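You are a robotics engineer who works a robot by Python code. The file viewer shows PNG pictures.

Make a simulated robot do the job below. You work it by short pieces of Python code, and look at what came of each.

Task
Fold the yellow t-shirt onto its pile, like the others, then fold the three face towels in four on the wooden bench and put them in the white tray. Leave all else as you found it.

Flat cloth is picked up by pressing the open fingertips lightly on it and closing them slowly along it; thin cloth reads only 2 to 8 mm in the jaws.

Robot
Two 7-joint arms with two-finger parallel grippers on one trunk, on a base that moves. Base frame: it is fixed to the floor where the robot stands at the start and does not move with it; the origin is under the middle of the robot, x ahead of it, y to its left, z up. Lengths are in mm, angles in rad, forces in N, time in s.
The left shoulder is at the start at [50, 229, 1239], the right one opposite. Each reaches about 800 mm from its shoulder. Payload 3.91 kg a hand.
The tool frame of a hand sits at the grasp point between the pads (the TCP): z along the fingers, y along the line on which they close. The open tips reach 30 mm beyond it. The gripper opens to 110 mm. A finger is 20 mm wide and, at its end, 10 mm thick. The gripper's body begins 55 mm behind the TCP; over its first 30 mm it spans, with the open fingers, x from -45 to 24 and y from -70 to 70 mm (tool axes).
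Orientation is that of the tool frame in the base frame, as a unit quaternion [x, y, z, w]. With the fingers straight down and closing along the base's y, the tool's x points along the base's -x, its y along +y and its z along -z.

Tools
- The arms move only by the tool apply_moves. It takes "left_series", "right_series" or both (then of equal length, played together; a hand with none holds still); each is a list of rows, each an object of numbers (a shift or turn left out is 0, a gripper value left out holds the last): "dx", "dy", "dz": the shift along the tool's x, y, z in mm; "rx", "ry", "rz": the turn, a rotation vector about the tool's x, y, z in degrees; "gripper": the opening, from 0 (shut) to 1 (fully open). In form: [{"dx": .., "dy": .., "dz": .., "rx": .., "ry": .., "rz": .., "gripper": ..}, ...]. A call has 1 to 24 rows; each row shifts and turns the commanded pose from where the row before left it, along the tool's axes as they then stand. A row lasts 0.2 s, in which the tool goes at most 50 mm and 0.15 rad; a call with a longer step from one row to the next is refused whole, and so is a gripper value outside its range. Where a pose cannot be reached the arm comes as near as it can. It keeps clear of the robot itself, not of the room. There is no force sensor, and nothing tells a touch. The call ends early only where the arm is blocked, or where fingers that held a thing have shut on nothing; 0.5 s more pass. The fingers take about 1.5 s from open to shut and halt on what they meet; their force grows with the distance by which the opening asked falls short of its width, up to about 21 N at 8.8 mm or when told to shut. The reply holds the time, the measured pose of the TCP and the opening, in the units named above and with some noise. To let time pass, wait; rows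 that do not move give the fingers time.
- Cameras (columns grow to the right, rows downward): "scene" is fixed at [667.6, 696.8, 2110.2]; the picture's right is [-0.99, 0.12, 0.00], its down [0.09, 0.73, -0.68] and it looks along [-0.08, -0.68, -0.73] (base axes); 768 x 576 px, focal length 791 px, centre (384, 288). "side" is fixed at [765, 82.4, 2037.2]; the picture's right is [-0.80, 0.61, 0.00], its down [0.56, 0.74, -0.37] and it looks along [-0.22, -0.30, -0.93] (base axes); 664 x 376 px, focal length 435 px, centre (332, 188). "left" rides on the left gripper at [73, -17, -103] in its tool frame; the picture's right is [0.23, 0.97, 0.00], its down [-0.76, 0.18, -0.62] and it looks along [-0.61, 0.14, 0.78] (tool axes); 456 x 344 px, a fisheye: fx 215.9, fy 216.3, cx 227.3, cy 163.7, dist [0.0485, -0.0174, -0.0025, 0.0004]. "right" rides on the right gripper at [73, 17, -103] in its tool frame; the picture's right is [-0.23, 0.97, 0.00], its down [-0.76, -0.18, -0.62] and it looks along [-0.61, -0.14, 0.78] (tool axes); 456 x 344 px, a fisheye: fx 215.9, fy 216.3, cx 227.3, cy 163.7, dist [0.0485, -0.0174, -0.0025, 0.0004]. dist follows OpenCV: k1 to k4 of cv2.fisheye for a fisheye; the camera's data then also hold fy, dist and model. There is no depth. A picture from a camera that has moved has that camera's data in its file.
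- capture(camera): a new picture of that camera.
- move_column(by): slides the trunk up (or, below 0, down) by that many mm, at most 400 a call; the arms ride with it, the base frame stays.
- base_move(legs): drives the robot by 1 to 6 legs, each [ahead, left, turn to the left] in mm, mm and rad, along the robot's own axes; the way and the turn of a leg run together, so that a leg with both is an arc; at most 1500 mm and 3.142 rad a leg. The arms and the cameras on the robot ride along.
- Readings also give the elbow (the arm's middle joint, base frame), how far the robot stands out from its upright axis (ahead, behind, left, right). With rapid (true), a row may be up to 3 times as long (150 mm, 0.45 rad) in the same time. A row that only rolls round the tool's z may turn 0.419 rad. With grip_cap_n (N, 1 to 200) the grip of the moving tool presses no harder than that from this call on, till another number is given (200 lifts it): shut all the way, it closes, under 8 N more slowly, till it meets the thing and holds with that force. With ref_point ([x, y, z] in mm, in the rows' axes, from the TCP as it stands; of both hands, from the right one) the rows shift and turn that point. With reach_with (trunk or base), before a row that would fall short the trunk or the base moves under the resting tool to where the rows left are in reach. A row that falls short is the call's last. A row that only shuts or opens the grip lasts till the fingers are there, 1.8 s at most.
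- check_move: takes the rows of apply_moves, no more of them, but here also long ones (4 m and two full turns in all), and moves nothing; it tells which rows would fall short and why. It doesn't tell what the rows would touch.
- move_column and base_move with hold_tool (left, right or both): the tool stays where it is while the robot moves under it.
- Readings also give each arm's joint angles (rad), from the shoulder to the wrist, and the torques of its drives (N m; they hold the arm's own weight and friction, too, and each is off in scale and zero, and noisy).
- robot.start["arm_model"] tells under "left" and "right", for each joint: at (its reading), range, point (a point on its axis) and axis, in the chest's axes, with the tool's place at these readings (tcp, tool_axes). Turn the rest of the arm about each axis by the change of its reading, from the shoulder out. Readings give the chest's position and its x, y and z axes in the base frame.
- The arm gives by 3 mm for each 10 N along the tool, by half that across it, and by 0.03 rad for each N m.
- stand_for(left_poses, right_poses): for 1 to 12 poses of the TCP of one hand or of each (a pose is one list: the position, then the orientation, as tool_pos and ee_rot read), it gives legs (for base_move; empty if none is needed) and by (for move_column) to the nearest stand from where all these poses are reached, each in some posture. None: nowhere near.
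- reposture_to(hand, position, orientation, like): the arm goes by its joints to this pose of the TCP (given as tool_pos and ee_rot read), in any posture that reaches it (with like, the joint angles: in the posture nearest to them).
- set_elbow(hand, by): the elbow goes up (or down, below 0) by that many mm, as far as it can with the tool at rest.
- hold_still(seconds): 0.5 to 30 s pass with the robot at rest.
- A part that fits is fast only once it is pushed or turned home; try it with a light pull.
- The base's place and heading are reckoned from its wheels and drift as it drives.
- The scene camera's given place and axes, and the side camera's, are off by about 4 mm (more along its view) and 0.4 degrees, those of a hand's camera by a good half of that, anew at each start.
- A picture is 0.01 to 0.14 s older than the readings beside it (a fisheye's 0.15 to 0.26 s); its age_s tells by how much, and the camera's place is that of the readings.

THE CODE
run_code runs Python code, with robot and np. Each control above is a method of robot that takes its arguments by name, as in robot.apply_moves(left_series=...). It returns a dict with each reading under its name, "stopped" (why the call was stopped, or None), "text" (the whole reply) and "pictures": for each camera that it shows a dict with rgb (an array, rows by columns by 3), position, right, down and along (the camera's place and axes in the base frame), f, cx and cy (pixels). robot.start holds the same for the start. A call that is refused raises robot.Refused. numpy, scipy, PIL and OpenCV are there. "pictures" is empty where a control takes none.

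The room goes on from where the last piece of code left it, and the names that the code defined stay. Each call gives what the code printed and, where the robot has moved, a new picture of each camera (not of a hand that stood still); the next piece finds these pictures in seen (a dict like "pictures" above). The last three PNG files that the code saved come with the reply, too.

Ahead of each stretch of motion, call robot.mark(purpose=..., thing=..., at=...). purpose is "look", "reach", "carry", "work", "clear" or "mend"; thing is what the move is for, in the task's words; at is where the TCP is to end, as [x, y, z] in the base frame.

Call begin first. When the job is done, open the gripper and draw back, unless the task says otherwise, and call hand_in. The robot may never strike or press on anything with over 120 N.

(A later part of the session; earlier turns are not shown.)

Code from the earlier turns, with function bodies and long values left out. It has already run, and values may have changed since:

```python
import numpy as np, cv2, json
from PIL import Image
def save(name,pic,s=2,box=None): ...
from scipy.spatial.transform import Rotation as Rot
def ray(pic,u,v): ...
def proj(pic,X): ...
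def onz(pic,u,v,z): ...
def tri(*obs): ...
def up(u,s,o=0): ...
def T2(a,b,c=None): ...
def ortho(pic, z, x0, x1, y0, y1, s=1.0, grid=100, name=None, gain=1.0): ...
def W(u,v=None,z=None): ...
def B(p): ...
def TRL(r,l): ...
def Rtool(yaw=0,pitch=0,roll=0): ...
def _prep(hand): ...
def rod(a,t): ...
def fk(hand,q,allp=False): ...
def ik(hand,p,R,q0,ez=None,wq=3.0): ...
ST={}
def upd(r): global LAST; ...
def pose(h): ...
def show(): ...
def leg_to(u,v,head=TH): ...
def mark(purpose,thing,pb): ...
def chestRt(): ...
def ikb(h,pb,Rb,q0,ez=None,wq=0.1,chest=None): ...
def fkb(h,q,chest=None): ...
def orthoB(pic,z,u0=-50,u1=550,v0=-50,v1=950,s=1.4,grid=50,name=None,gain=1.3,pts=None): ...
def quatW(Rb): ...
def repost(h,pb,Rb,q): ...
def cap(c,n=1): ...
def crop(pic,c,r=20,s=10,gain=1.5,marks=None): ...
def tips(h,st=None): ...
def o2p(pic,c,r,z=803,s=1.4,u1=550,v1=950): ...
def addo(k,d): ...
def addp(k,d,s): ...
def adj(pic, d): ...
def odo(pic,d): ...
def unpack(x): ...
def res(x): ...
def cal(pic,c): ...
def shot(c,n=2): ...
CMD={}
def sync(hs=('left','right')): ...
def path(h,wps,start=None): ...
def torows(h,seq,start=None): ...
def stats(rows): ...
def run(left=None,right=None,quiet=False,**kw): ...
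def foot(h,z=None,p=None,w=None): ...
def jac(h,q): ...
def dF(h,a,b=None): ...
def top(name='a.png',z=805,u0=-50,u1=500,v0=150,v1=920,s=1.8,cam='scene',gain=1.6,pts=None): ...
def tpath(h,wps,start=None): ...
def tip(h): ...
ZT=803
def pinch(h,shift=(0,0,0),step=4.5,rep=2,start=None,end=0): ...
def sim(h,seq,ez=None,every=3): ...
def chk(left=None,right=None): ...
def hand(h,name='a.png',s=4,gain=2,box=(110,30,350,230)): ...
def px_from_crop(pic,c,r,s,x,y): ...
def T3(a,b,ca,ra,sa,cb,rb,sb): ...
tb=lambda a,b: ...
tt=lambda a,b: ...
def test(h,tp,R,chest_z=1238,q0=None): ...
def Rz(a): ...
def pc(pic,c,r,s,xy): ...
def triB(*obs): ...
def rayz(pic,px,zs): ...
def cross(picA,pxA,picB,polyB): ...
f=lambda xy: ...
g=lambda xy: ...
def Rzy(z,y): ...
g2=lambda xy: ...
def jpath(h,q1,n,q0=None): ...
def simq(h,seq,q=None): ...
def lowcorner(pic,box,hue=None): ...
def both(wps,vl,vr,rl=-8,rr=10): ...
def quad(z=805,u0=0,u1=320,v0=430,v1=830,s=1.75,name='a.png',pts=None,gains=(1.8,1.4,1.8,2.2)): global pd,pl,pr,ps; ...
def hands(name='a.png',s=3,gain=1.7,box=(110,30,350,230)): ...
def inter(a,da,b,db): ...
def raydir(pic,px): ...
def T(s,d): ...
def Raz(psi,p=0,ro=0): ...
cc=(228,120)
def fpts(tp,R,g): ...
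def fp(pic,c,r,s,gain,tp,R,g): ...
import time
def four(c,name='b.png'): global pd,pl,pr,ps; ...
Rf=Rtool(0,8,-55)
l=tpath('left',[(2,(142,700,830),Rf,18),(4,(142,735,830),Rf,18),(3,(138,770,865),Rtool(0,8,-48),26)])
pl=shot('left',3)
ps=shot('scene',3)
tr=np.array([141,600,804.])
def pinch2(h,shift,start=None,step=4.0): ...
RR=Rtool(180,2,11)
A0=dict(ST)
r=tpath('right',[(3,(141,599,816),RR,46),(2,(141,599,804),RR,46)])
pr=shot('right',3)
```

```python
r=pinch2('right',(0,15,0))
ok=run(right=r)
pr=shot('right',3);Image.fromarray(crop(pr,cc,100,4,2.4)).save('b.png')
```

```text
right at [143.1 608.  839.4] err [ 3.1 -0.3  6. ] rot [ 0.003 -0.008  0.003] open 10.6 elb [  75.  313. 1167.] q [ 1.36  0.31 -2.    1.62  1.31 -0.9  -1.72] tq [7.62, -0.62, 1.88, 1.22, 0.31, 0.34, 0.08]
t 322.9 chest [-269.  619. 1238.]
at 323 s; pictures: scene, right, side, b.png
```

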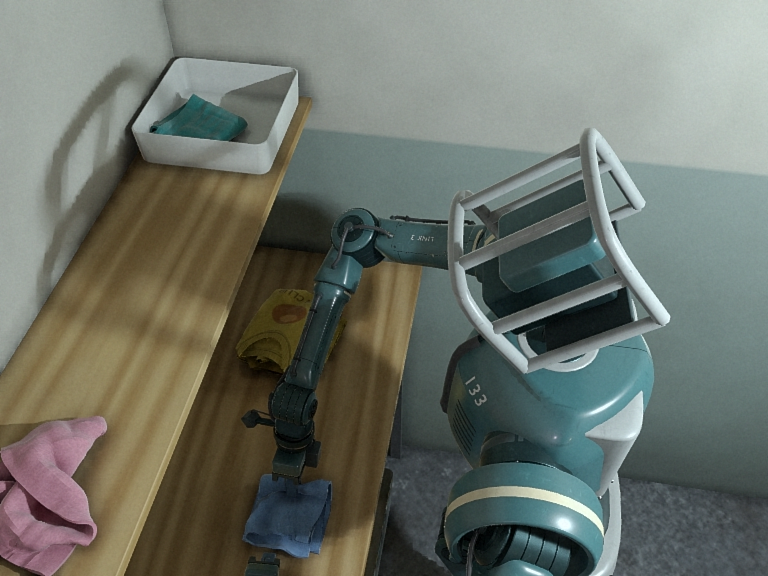

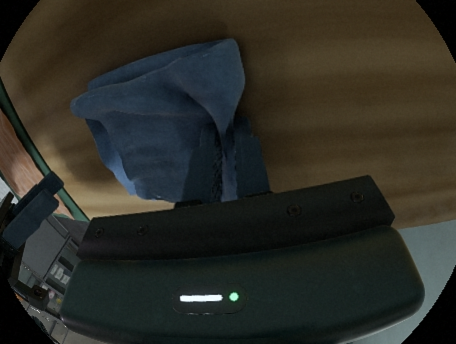

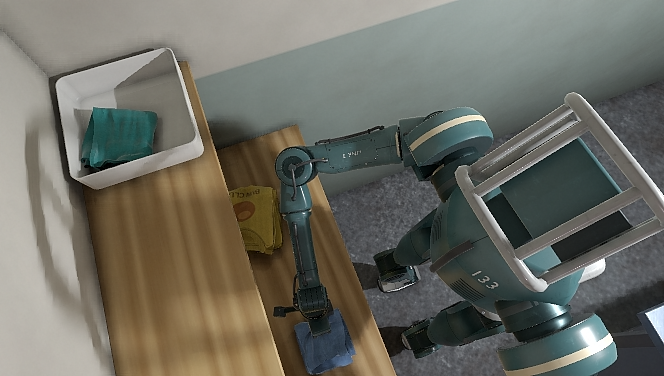

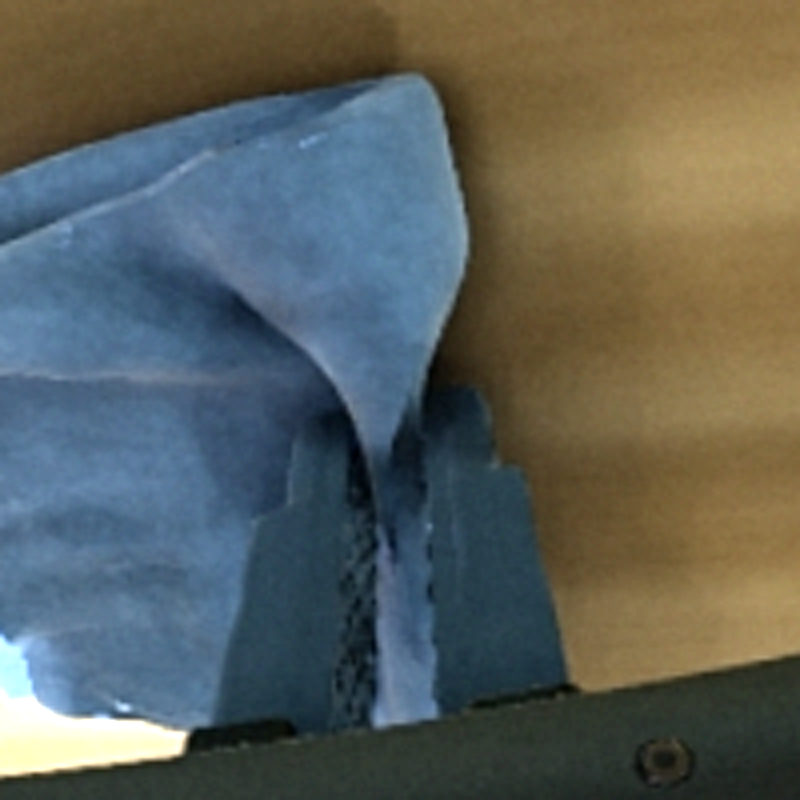

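```python
mark('carry','blue face towel',(325,148,1300))
wp=[(3,(138,628,ZT+55),Rtool(180,2,6),None),(3,(118,622,ZT+145),Rtool(170,0,0),None),(8,(112,480,1075),Rtool(112,10,0),None),(7,(135,310,1290),Rtool(90,28,0),None)]
r=tpath('right',wp);chk(right=r);run(right=r)
time.sleep(1.0)
ps=shot('scene',3);pd=shot('side',3)
c1=(320,225);c2=(268,170)
Image.fromarray(np.hstack([crop(ps,c1,45,10,1.7),crop(pd,c2,36,12.5,1.4)])).save('a.png')
```

```text
right 21 (np.float64(45.3), np.float64(0.128))
every row is in reach
right at [ 120.6  309.9 1316.3] err [-0.3 -0.1 -0.2] rot [ 0.001  0.001 -0.004] open 8.9 elb [-128.  108. 1329.] q [ 2.37  1.21 -1.6   2.02  1.78 -1.76 -0.74] tq [6.55, -4.92, 4.26, -2.4, -0.46, 0.44, 0.15]
t 327.8 chest [-268.  620. 1238.]
at 330 s; pictures: scene, right, side, a.png
```

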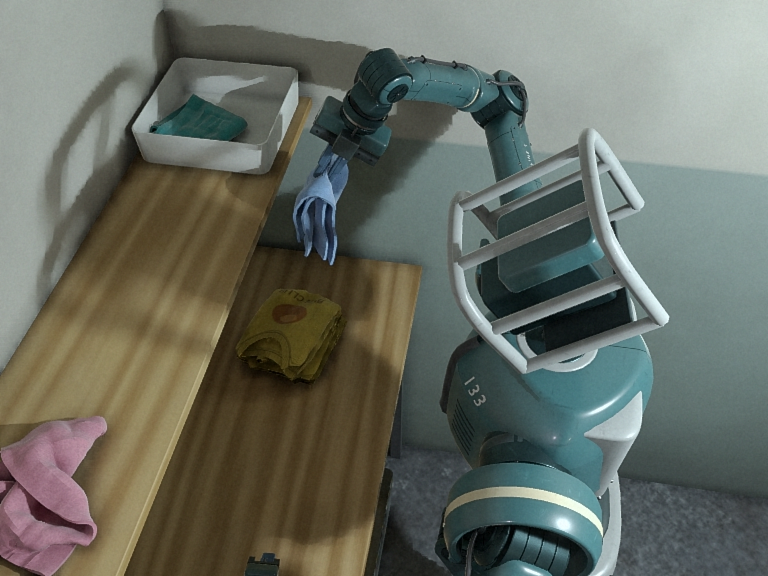

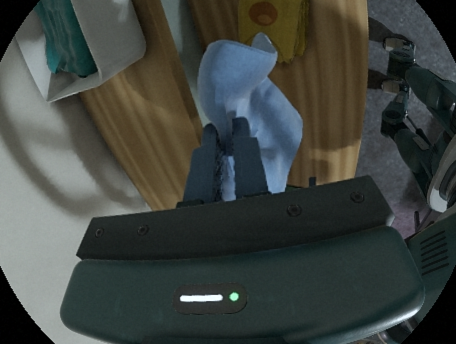

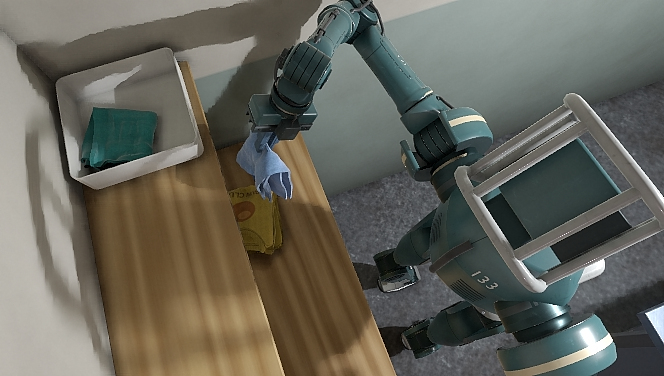

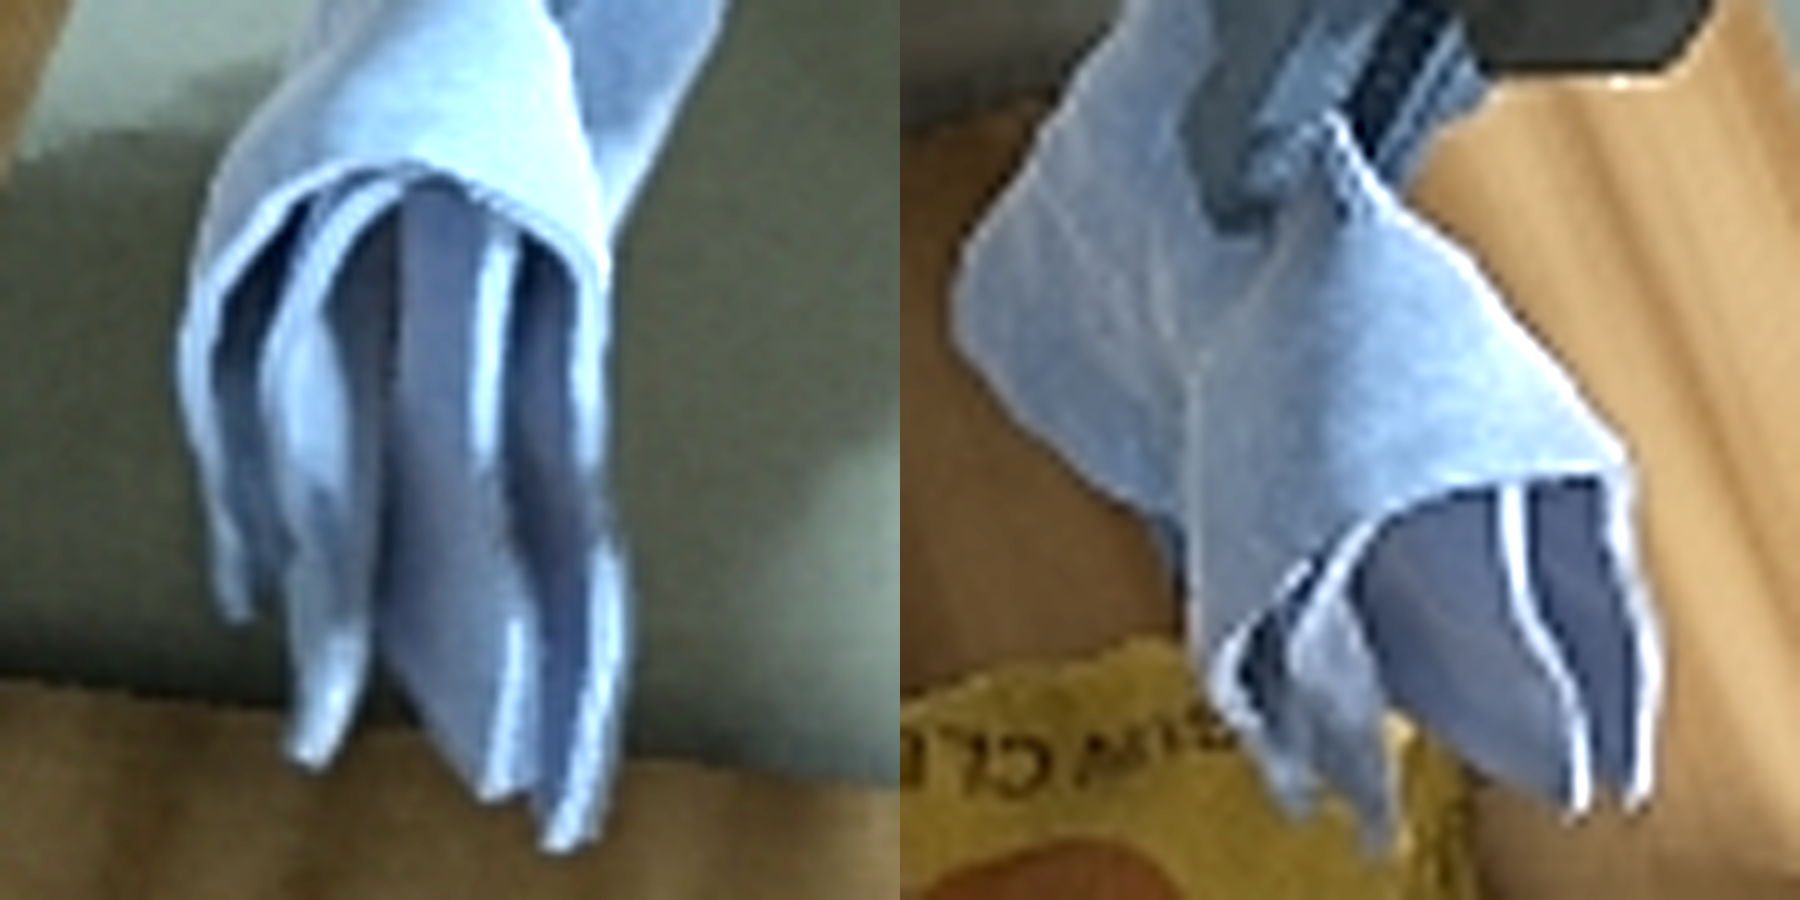

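```python
def T(s,d): return triB(pc(ps,c1,45,10,s),pc(pd,c2,36,12.5,(d[0]-900,d[1])))
for nm,s,d in(('L1',(238,620),(1298,815)),('L2',(310,770),(1378,855)),('L3',(485,800),(1578,815)),('L4',(552,853),(1635,805))): print(nm,T(s,d))
print(tip('right'))
Image.fromarray(np.hstack([orthoB(p,1255,220,490,10,280,2.6,gain=g) for p,g in((ps,1.5),(pd,1.3))])).save('b.png')
```

```text
L1 (array([ 162.2,  373.8, 1201.5]), [0.1, 0.1])
L2 (array([ 152.9,  371.4, 1166. ]), [0.3, 0.3])
L3 (array([ 119.9,  379.9, 1173.4]), [1.2, 1.2])
L4 (array([ 110. ,  376.1, 1158.8]), [1.3, 1.3])
[ 134.7  309.8 1289.8]
at 330 s; pictures: b.png
```

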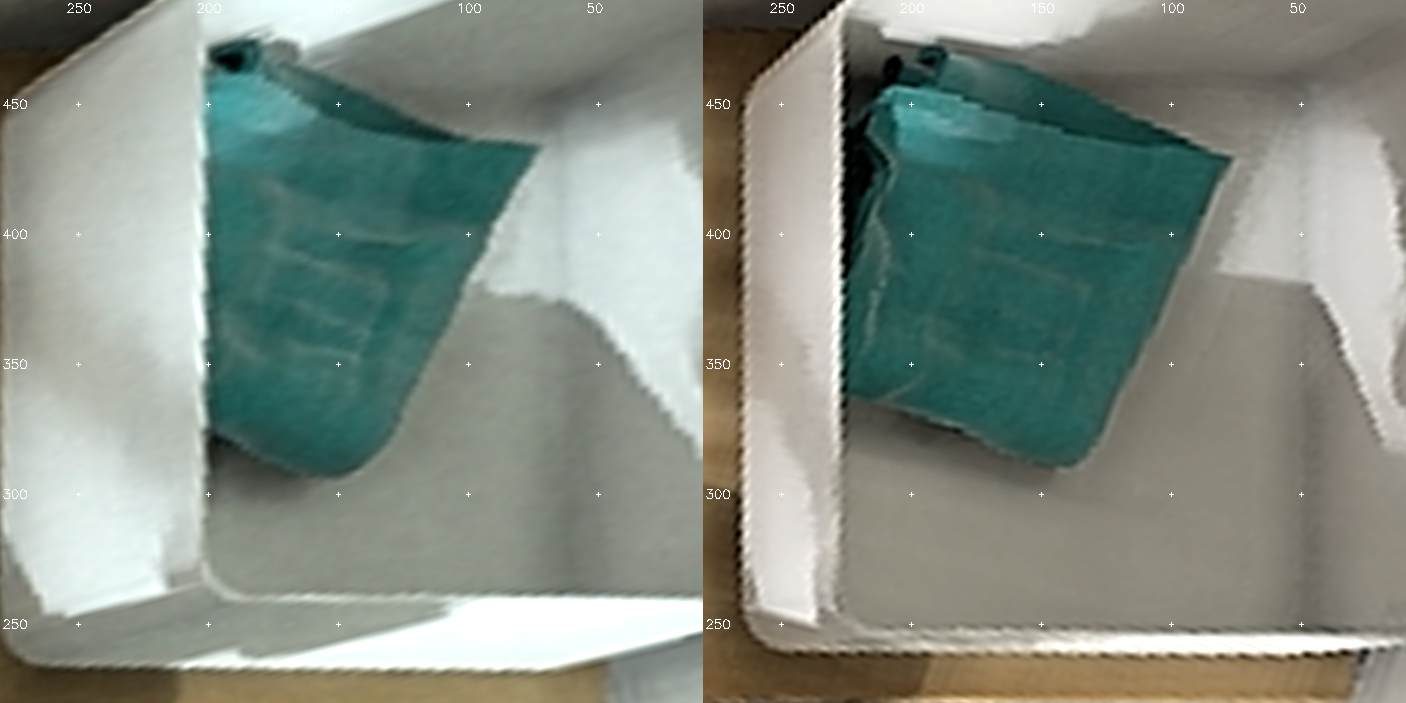

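```python
Rz10=Rot.from_euler('z',-10,degrees=True).as_matrix()
def RT(p): return Rz10@Rtool(90,p,0)
wp2=[(8,(175,195,1455),Rtool(88,50,0),None),(5,(320,158,1458),RT(58),None),(5,(428,146,1416),RT(61),None)]
r=tpath('right',wp2);chk(right=r);run(right=r)
time.sleep(0.8)
ps=shot('scene',3);pd=shot('side',3)
c1=proj(ps,W(410,146,1320));c2=proj(pd,W(410,146,1320))
Image.fromarray(np.hstack([crop(ps,c1,90,5,1.5),crop(pd,c2,75,6,1.2)])).save('a.png')
```

```text
right 18 (np.float64(36.4), np.float64(0.048))
every row is in reach
right at [ 401.6  150.3 1429.5] err [-0.6 -0.3 -1. ] rot [-0.    -0.001 -0.001] open 8.6 elb [ -16.  187. 1360.] q [ 2.11  0.78 -1.54  0.82  1.35 -1.09 -1.36] tq [14.05, -4.13, 3.84, 0.34, -0.08, 0.88, -0.02]
t 334.1 chest [-268.  620. 1239.]
at 336 s; pictures: scene, right, side, a.png
```

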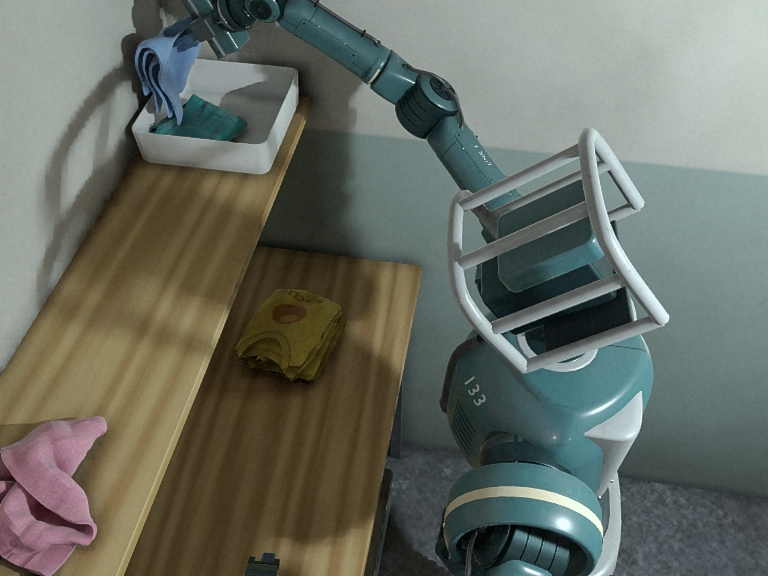

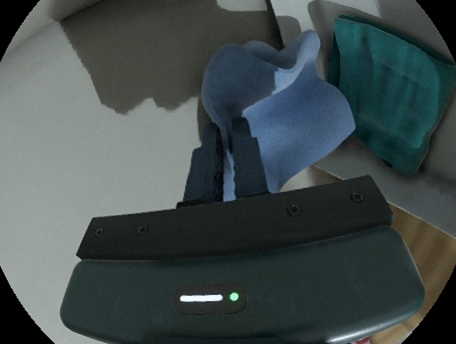

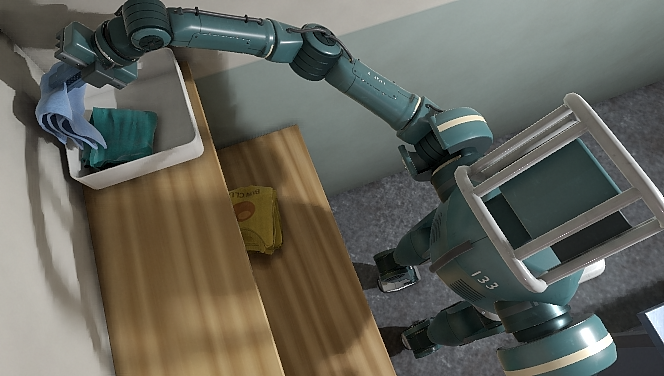

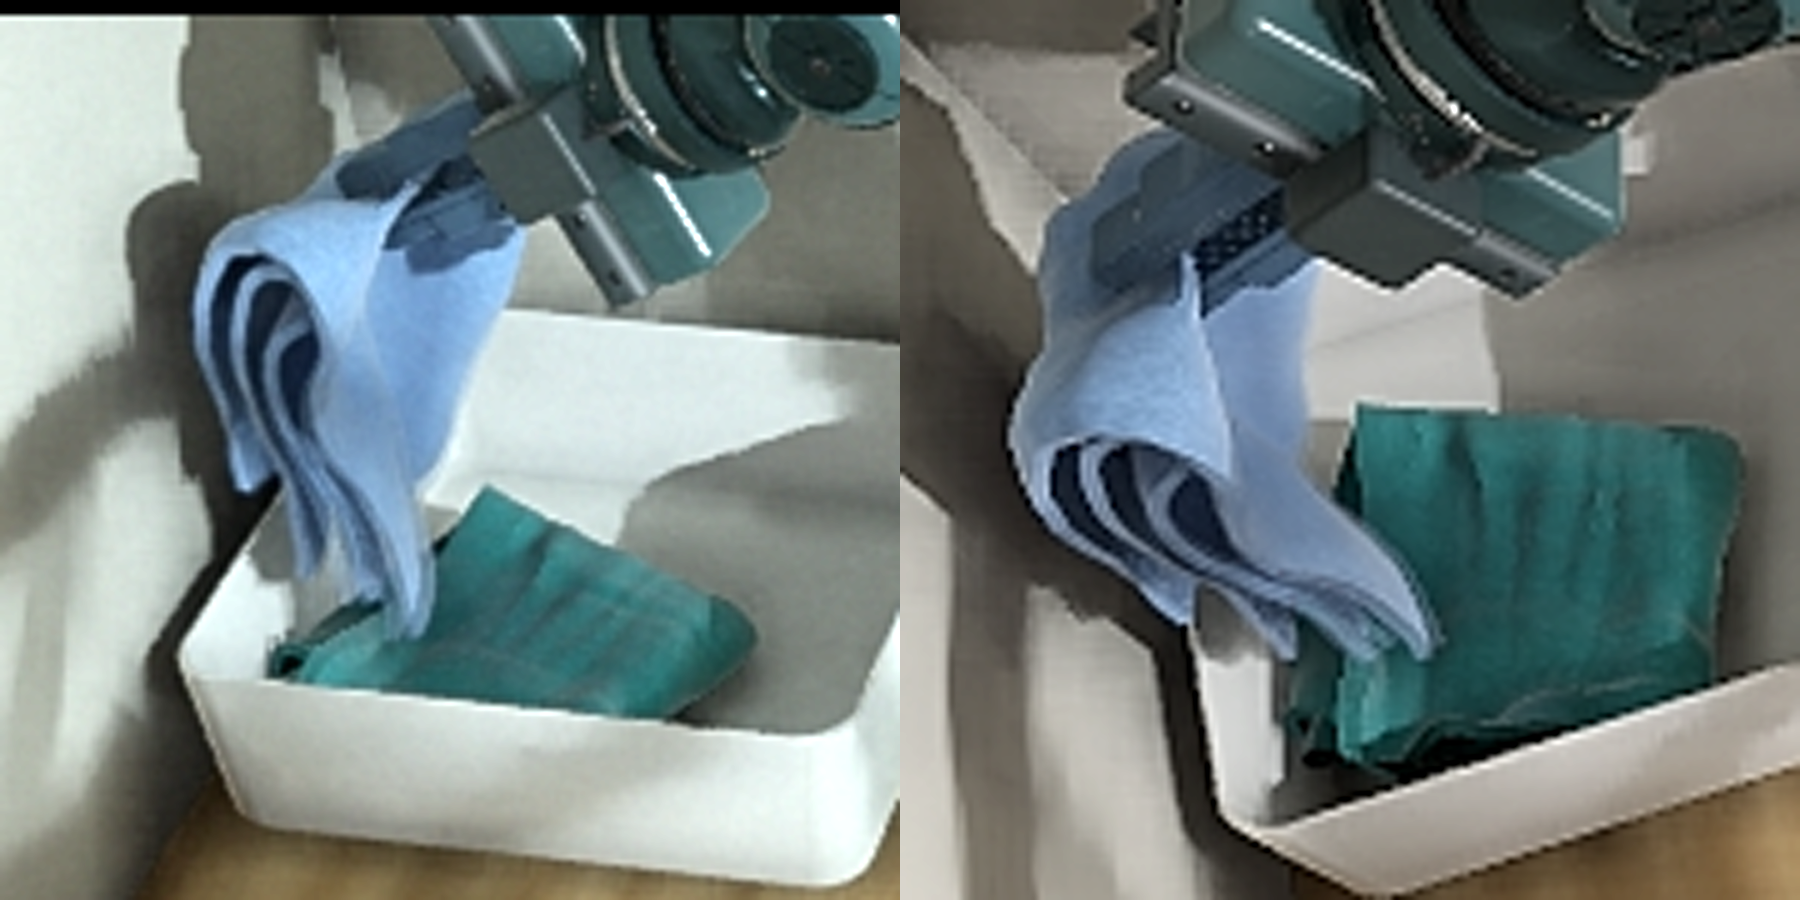

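```python
def T(s,d): return triB(pc(ps,c1,90,5,s),pc(pd,c2,75,6,(d[0]-900,d[1])))
for nm,s,d in(('L1',(243,490),(1182,622)),('L2',(303,575),(1288,657)),('L3',(365,605),(1365,657)),('L4',(402,638),(1425,657)),('loop',(200,300),(1015,440))): print(nm,T(s,d))
print(tip('right'))
```

```text
L1 (array([ 463.1,  197.3, 1332. ]), [0.3, 0.3])
L2 (array([ 448.9,  197.7, 1299.4]), [0.3, 0.3])
L3 (array([ 428.9,  199.8, 1290.6]), [0.9, 0.9])
L4 (array([ 417.4,  197.8, 1277. ]), [0.5, 0.5])
loop (array([ 481.4,  154.5, 1377.4]), [3.0, 3.0])
[ 427.5  145.7 1415. ]
at 336 s; pictures: none, as the robot has not moved
```

```python
def P(u,z): return (u,144+(442-u)*0.176,z)
wp3=[(2,P(442,1403),RT(59),None),(3,P(415,1389),RT(48),None),(3,P(376,1364),RT(35),None),(3,P(342,1324),RT(22),None),(3,P(326,1288),RT(13),None),(2,P(324,1271),RT(11),None)]
r=tpath('right',wp3);chk(right=r);run(right=r)
ps=shot('scene',3);pd=shot('side',3)
c1=proj(ps,W(375,146,1290));c2=proj(pd,W(375,146,1290))
Image.fromarray(np.hstack([crop(ps,c1,90,5,1.5),crop(pd,c2,75,6,1.2)])).save('a.png')
```

```text
right 16 (np.float64(16.6), np.float64(0.076))
every row is in reach
right at [ 318.2  165.4 1300.9] err [-0.2 -0.3  0.5] rot [ 0.003 -0.    -0.005] open 8.2 elb [  17.  224. 1357.] q [ 2.04  0.63 -1.6   0.52  1.53 -1.83 -1.52] tq [13.06, -3.47, 2.04, 0.71, 0.01, 0.08, 0.06]
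t 341.1 chest [-268.  620. 1239.]
at 341 s; pictures: scene, right, side, a.png
```

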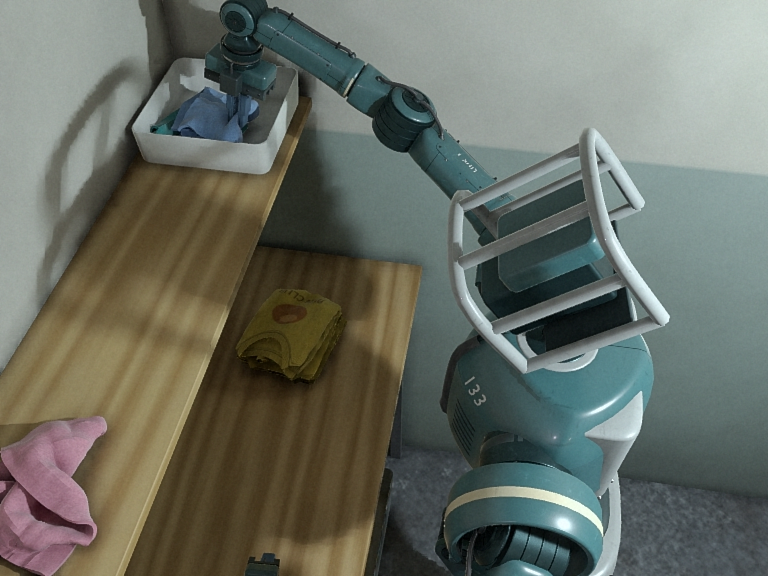

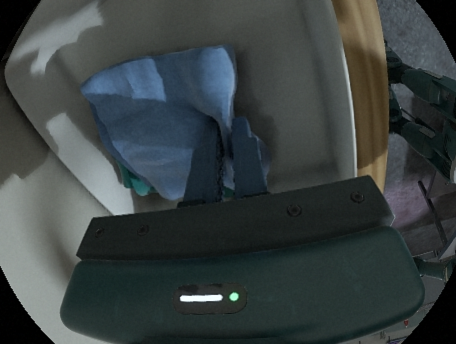

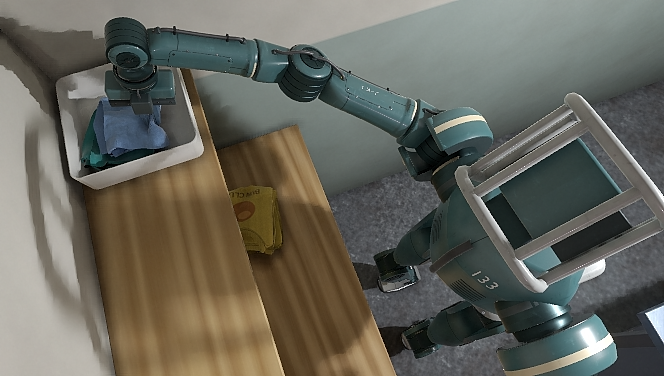

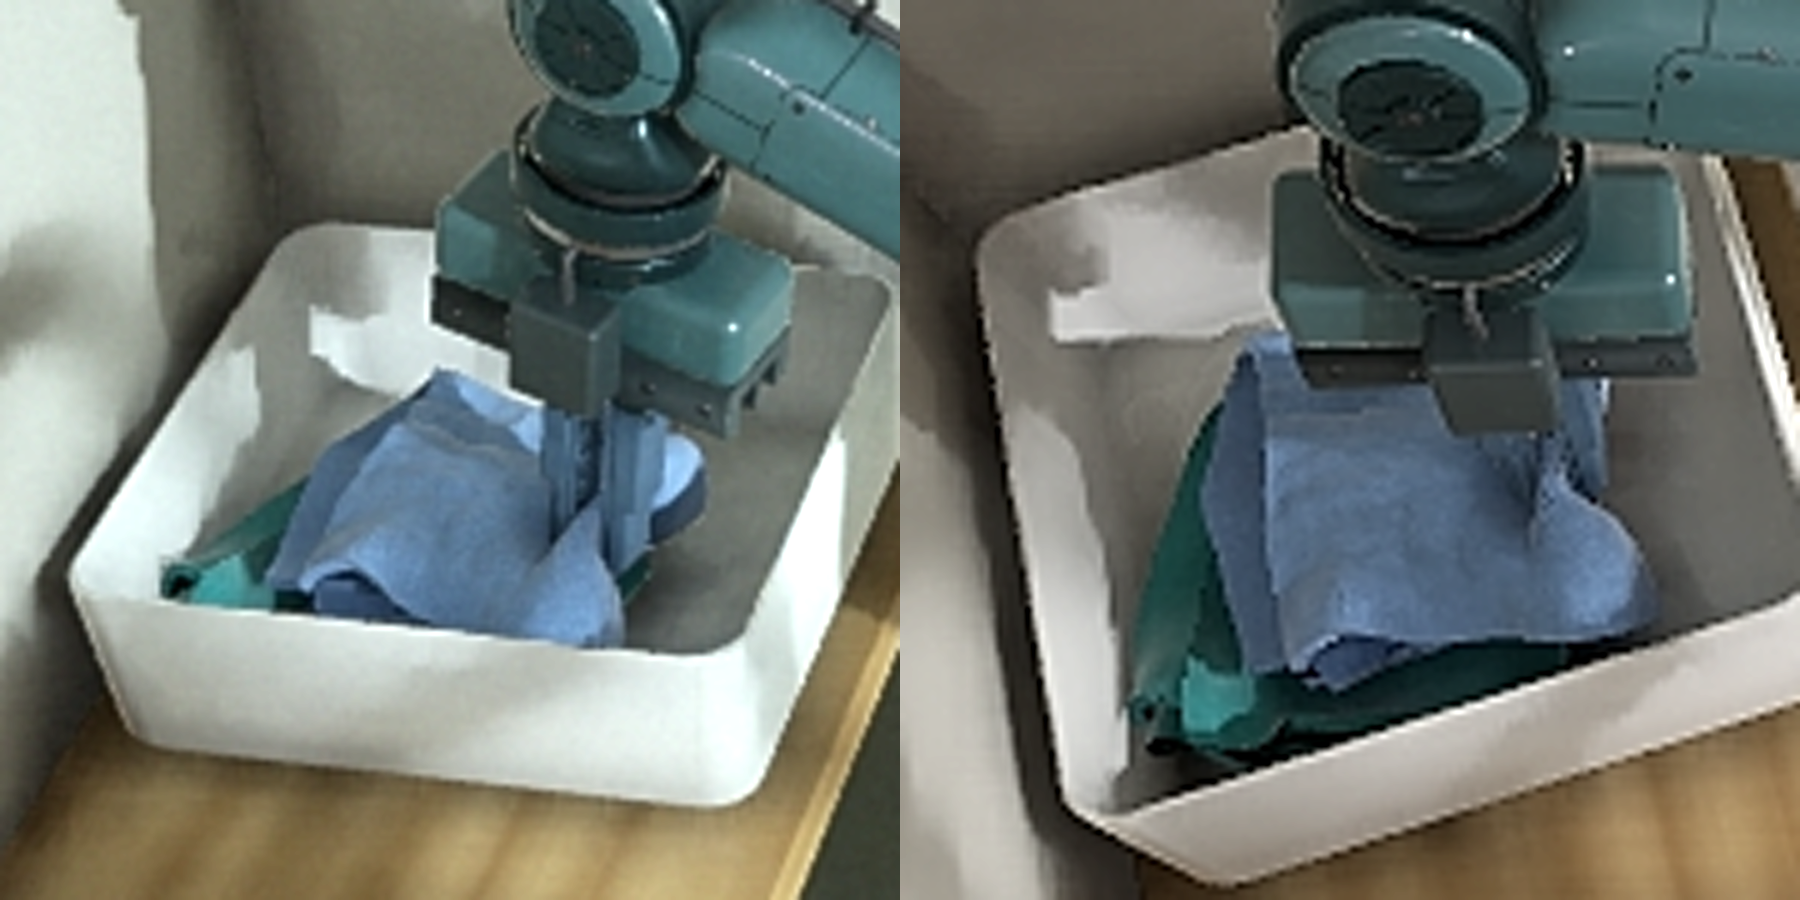

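```python
mark('clear','blue face towel',(300,215,1410))
wp=[(1,P(329,1270),RT(11),None),(4,P(324,1271),RT(11),40),(3,P(322,1318),RT(16),42),(3,(305,215,1378),RT(32),42)]
r=tpath('right',wp);chk(right=r);run(right=r)
ps=shot('scene',3);pd=shot('side',3);pr=shot('right',3)
c1=proj(ps,W(375,146,1270));c2=proj(pd,W(375,146,1270))
Image.fromarray(np.hstack([crop(ps,c1,75,6,1.5),crop(pd,c2,56,8,1.3)[[*range(896),0,0,0,0]]])).save('a.png')
Image.fromarray(np.hstack([orthoB(p,1275,220,490,10,280,2.2,gain=g) for p,g in((ps,1.5),(pd,1.3),(pr,2))])).save('b.png')
```

```text
right 11 (np.float64(33.2), np.float64(0.093))
every row is in reach
right at [ 288.7  217.5 1403. ] err [-0.7 -0.2 -0.4] rot [ 0.005 -0.001 -0.005] open 40.3 elb [ -41.  178. 1379.] q [ 2.25  0.82 -1.57  1.08  1.51 -1.71 -1.17] tq [11.11, -5.33, 4.06, -0.49, -0.05, 0.37, -0.02]
t 343.8 chest [-268.  619. 1238.]
at 344 s; pictures: scene, right, side, a.png, b.png
```

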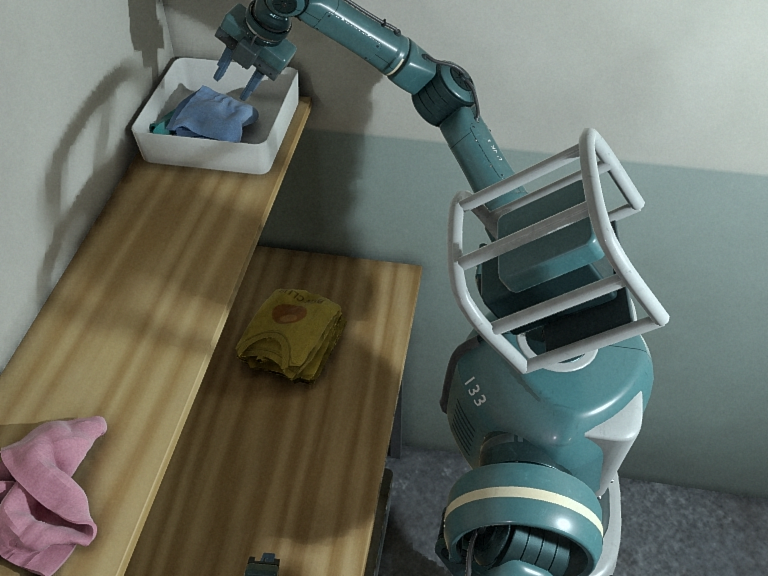

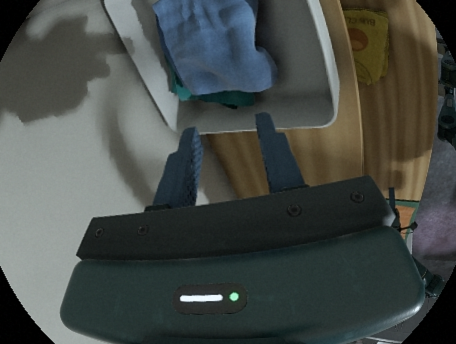

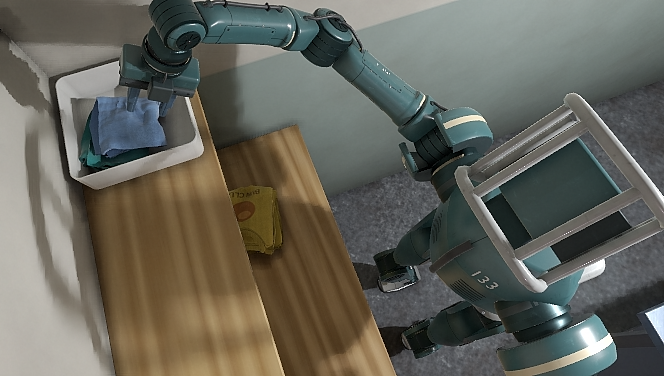

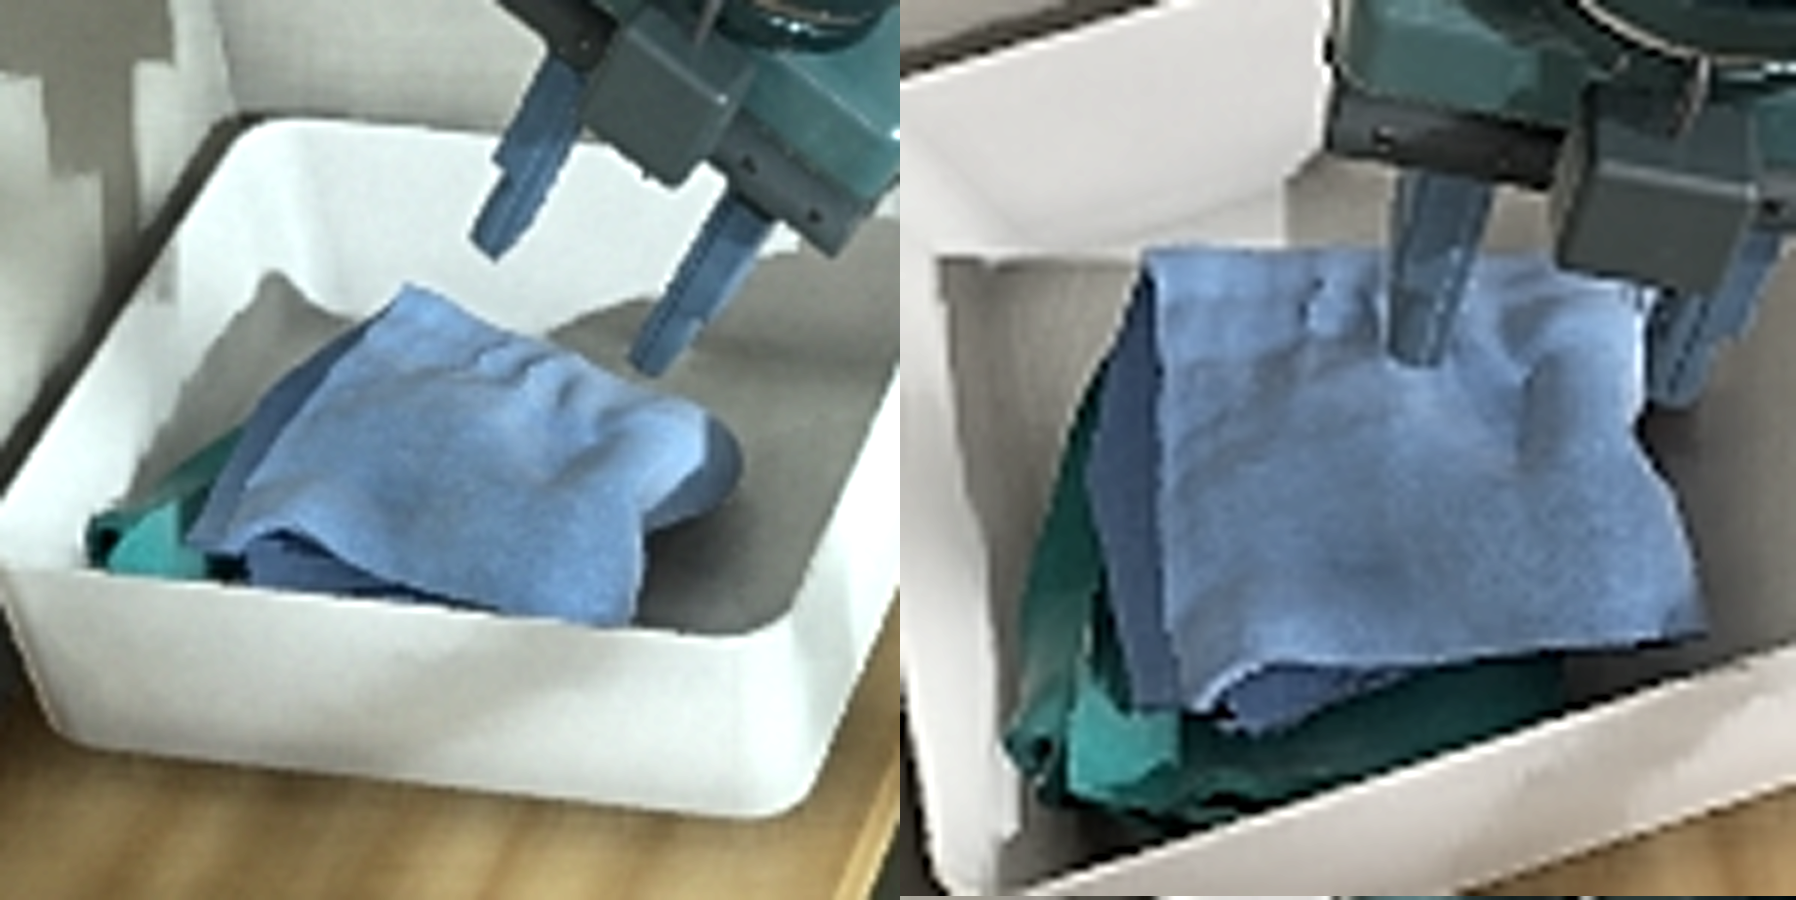

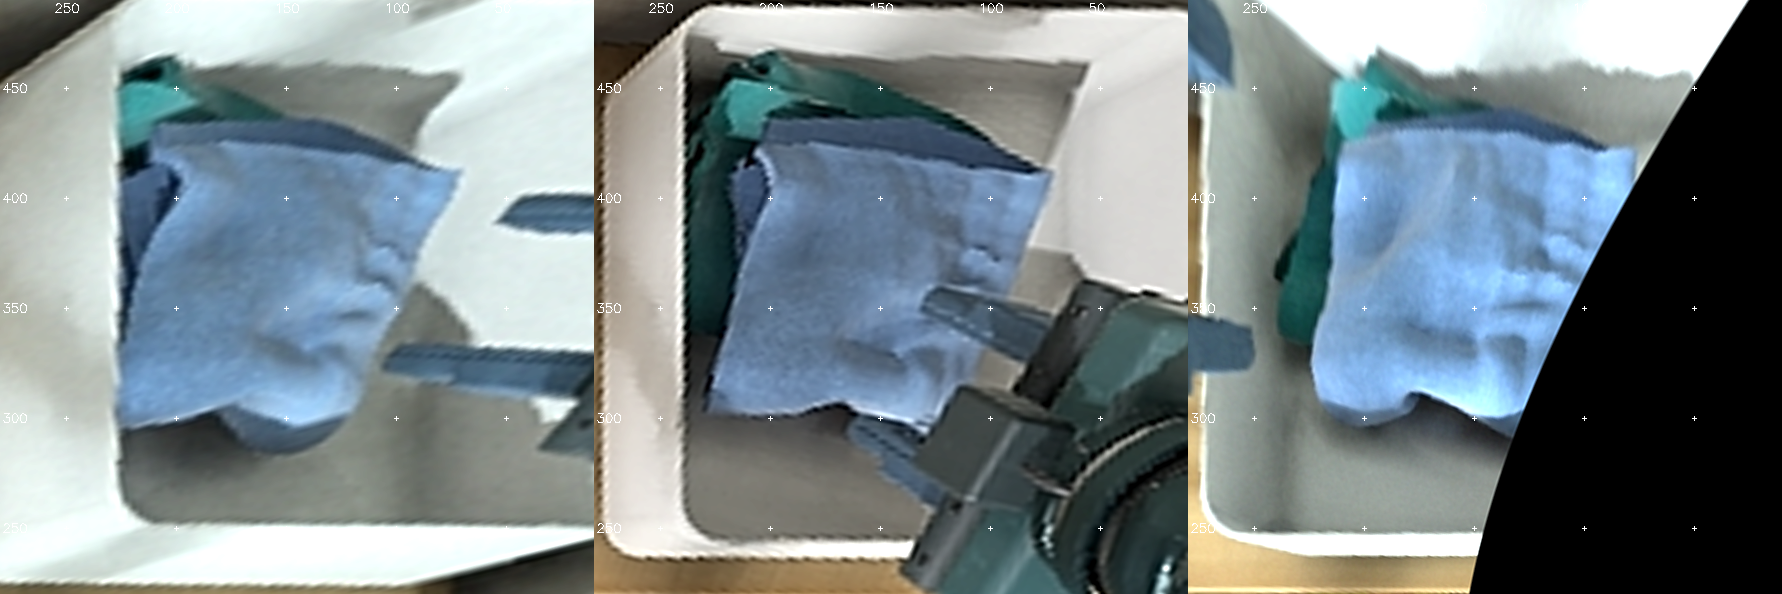

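```python
ps=shot('scene',10)
Image.fromarray(crop(ps,(62,492),88,5.5,1.45)).save('a.png')
Image.fromarray(orthoB(ps,1245,220,500,720,1020,3.2,gain=1.45)).save('b.png')
print(B(ps['position']),B(pd['position']))
```

```text
[-126.612 1265.61  2107.215] [ 143.587  706.889 2032.318]
at 344 s; pictures: a.png, b.png
```

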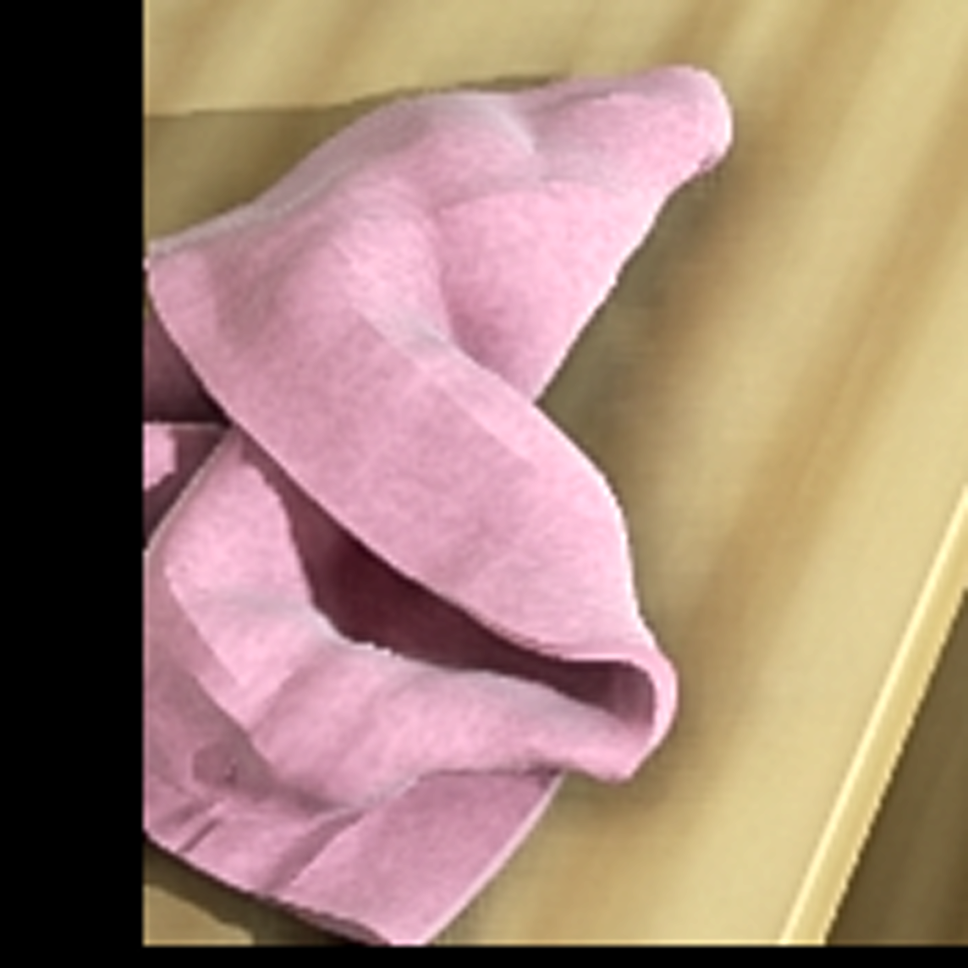

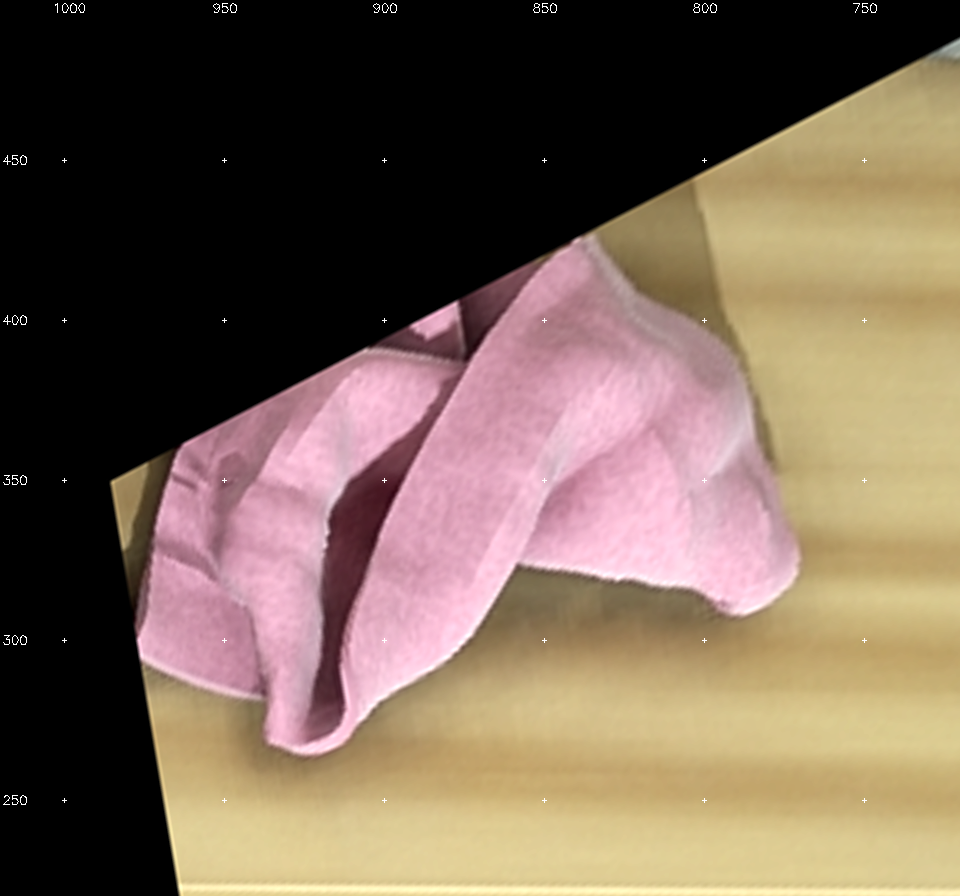

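```python
mark('reach','pink face towel',(300,965,1262))
l=tpath('left',[(7,(112,815,1030),Rtool(-32,10,-22),32),(8,(150,865,1280),Rtool(-72,26,-6),36),(5,(305,905,1338),Rtool(-90,24,0),38)])
chk(left=l);_=sim('left',l,every=2)
```

```text
left 20 (np.float64(42.4), np.float64(0.11))
every row is in reach
left 1 [ 0.55  1.11 -0.92  1.99  1.58 -0.91  0.46] 0.0 elb [-128. 1119. 1114.] wr [  98.  925. 1073.]
left 3 [ 0.66  1.16 -0.89  2.13  1.51 -1.07  0.49] 0.0 elb [-124. 1127. 1139.] wr [  88.  915. 1136.]
left 5 [ 0.81  1.18 -0.86  2.23  1.49 -1.28  0.48] 0.0 elb [-114. 1130. 1157.] wr [  79.  903. 1200.]
left 7 [ 0.98  1.16 -0.81  2.28  1.54 -1.48  0.41] 0.0 elb [ -97. 1127. 1174.] wr [  69.  893. 1263.]
left 9 [ 1.19  1.1  -0.75  2.25  1.62 -1.7   0.3 ] 0.0 elb [ -71. 1119. 1195.] wr [  62.  888. 1335.]
left 11 [ 1.41  1.01 -0.73  2.16  1.67 -1.9   0.14] 0.0 elb [ -41. 1103. 1224.] wr [  57.  884. 1405.]
left 13 [ 1.62  0.96 -0.79  2.04  1.66 -1.99 -0.08] 0.0 elb [ -29. 1094. 1261.] wr [  54.  884. 1460.]
left 15 [ 1.79  0.94 -0.93  1.9   1.64 -1.99 -0.34] 0.0 elb [ -29. 1089. 1293.] wr [  71.  889. 1494.]
left 17 [ 1.89  0.82 -1.04  1.6   1.53 -1.99 -0.68] 0.0 elb [  -9. 1064. 1317.] wr [ 133.  897. 1522.]
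left 19 [ 1.95  0.64 -1.15  1.17  1.38 -1.92 -1.08] 0.0 elb [  19. 1020. 1342.] wr [ 215.  905. 1539.]
at 344 s; pictures: scene, side
```

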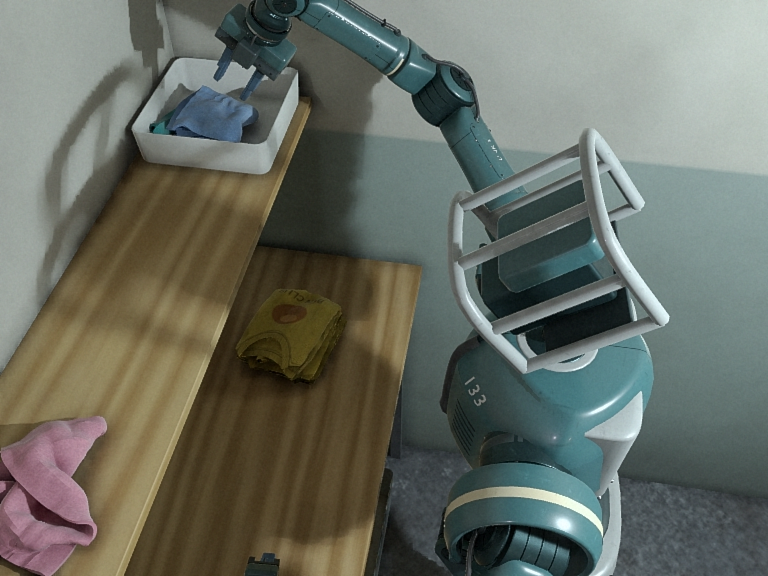

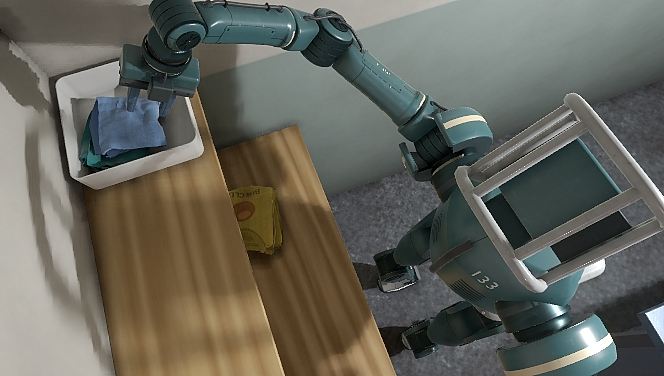

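```python
l=tpath('left',[(7,(115,815,1030),Rtool(-32,14,-22),32),(8,(165,865,1285),Rtool(-72,36,-8),36),(5,(305,905,1338),Rtool(-90,28,0),38)])
chk(left=l);run(left=l)
pl=shot('left',6);PL1=pl
Image.fromarray(crop(pl,(228,115),110,4.5,1.6)).save('a.png')
Image.fromarray(orthoB(pl,1245,220,500,720,1020,3.2,gain=1.6)).save('b.png')
```

```text
left 20 (np.float64(37.9), np.float64(0.114))
every row is in reach
left at [ 292.3  907.1 1360.2] err [ 1.4  2.1 -4.3] rot [-0.005  0.002 -0.   ] open 38.2 elb [   7. 1037. 1340.] q [ 1.97  0.71 -1.22  1.27  1.42 -1.83 -1.04] tq [13.13, -2.24, 5.35, 0.15, -0.25, 0.36, 0.08]
t 348.5 chest [-268.  619. 1238.]
at 349 s; pictures: scene, left, side, a.png, b.png
```

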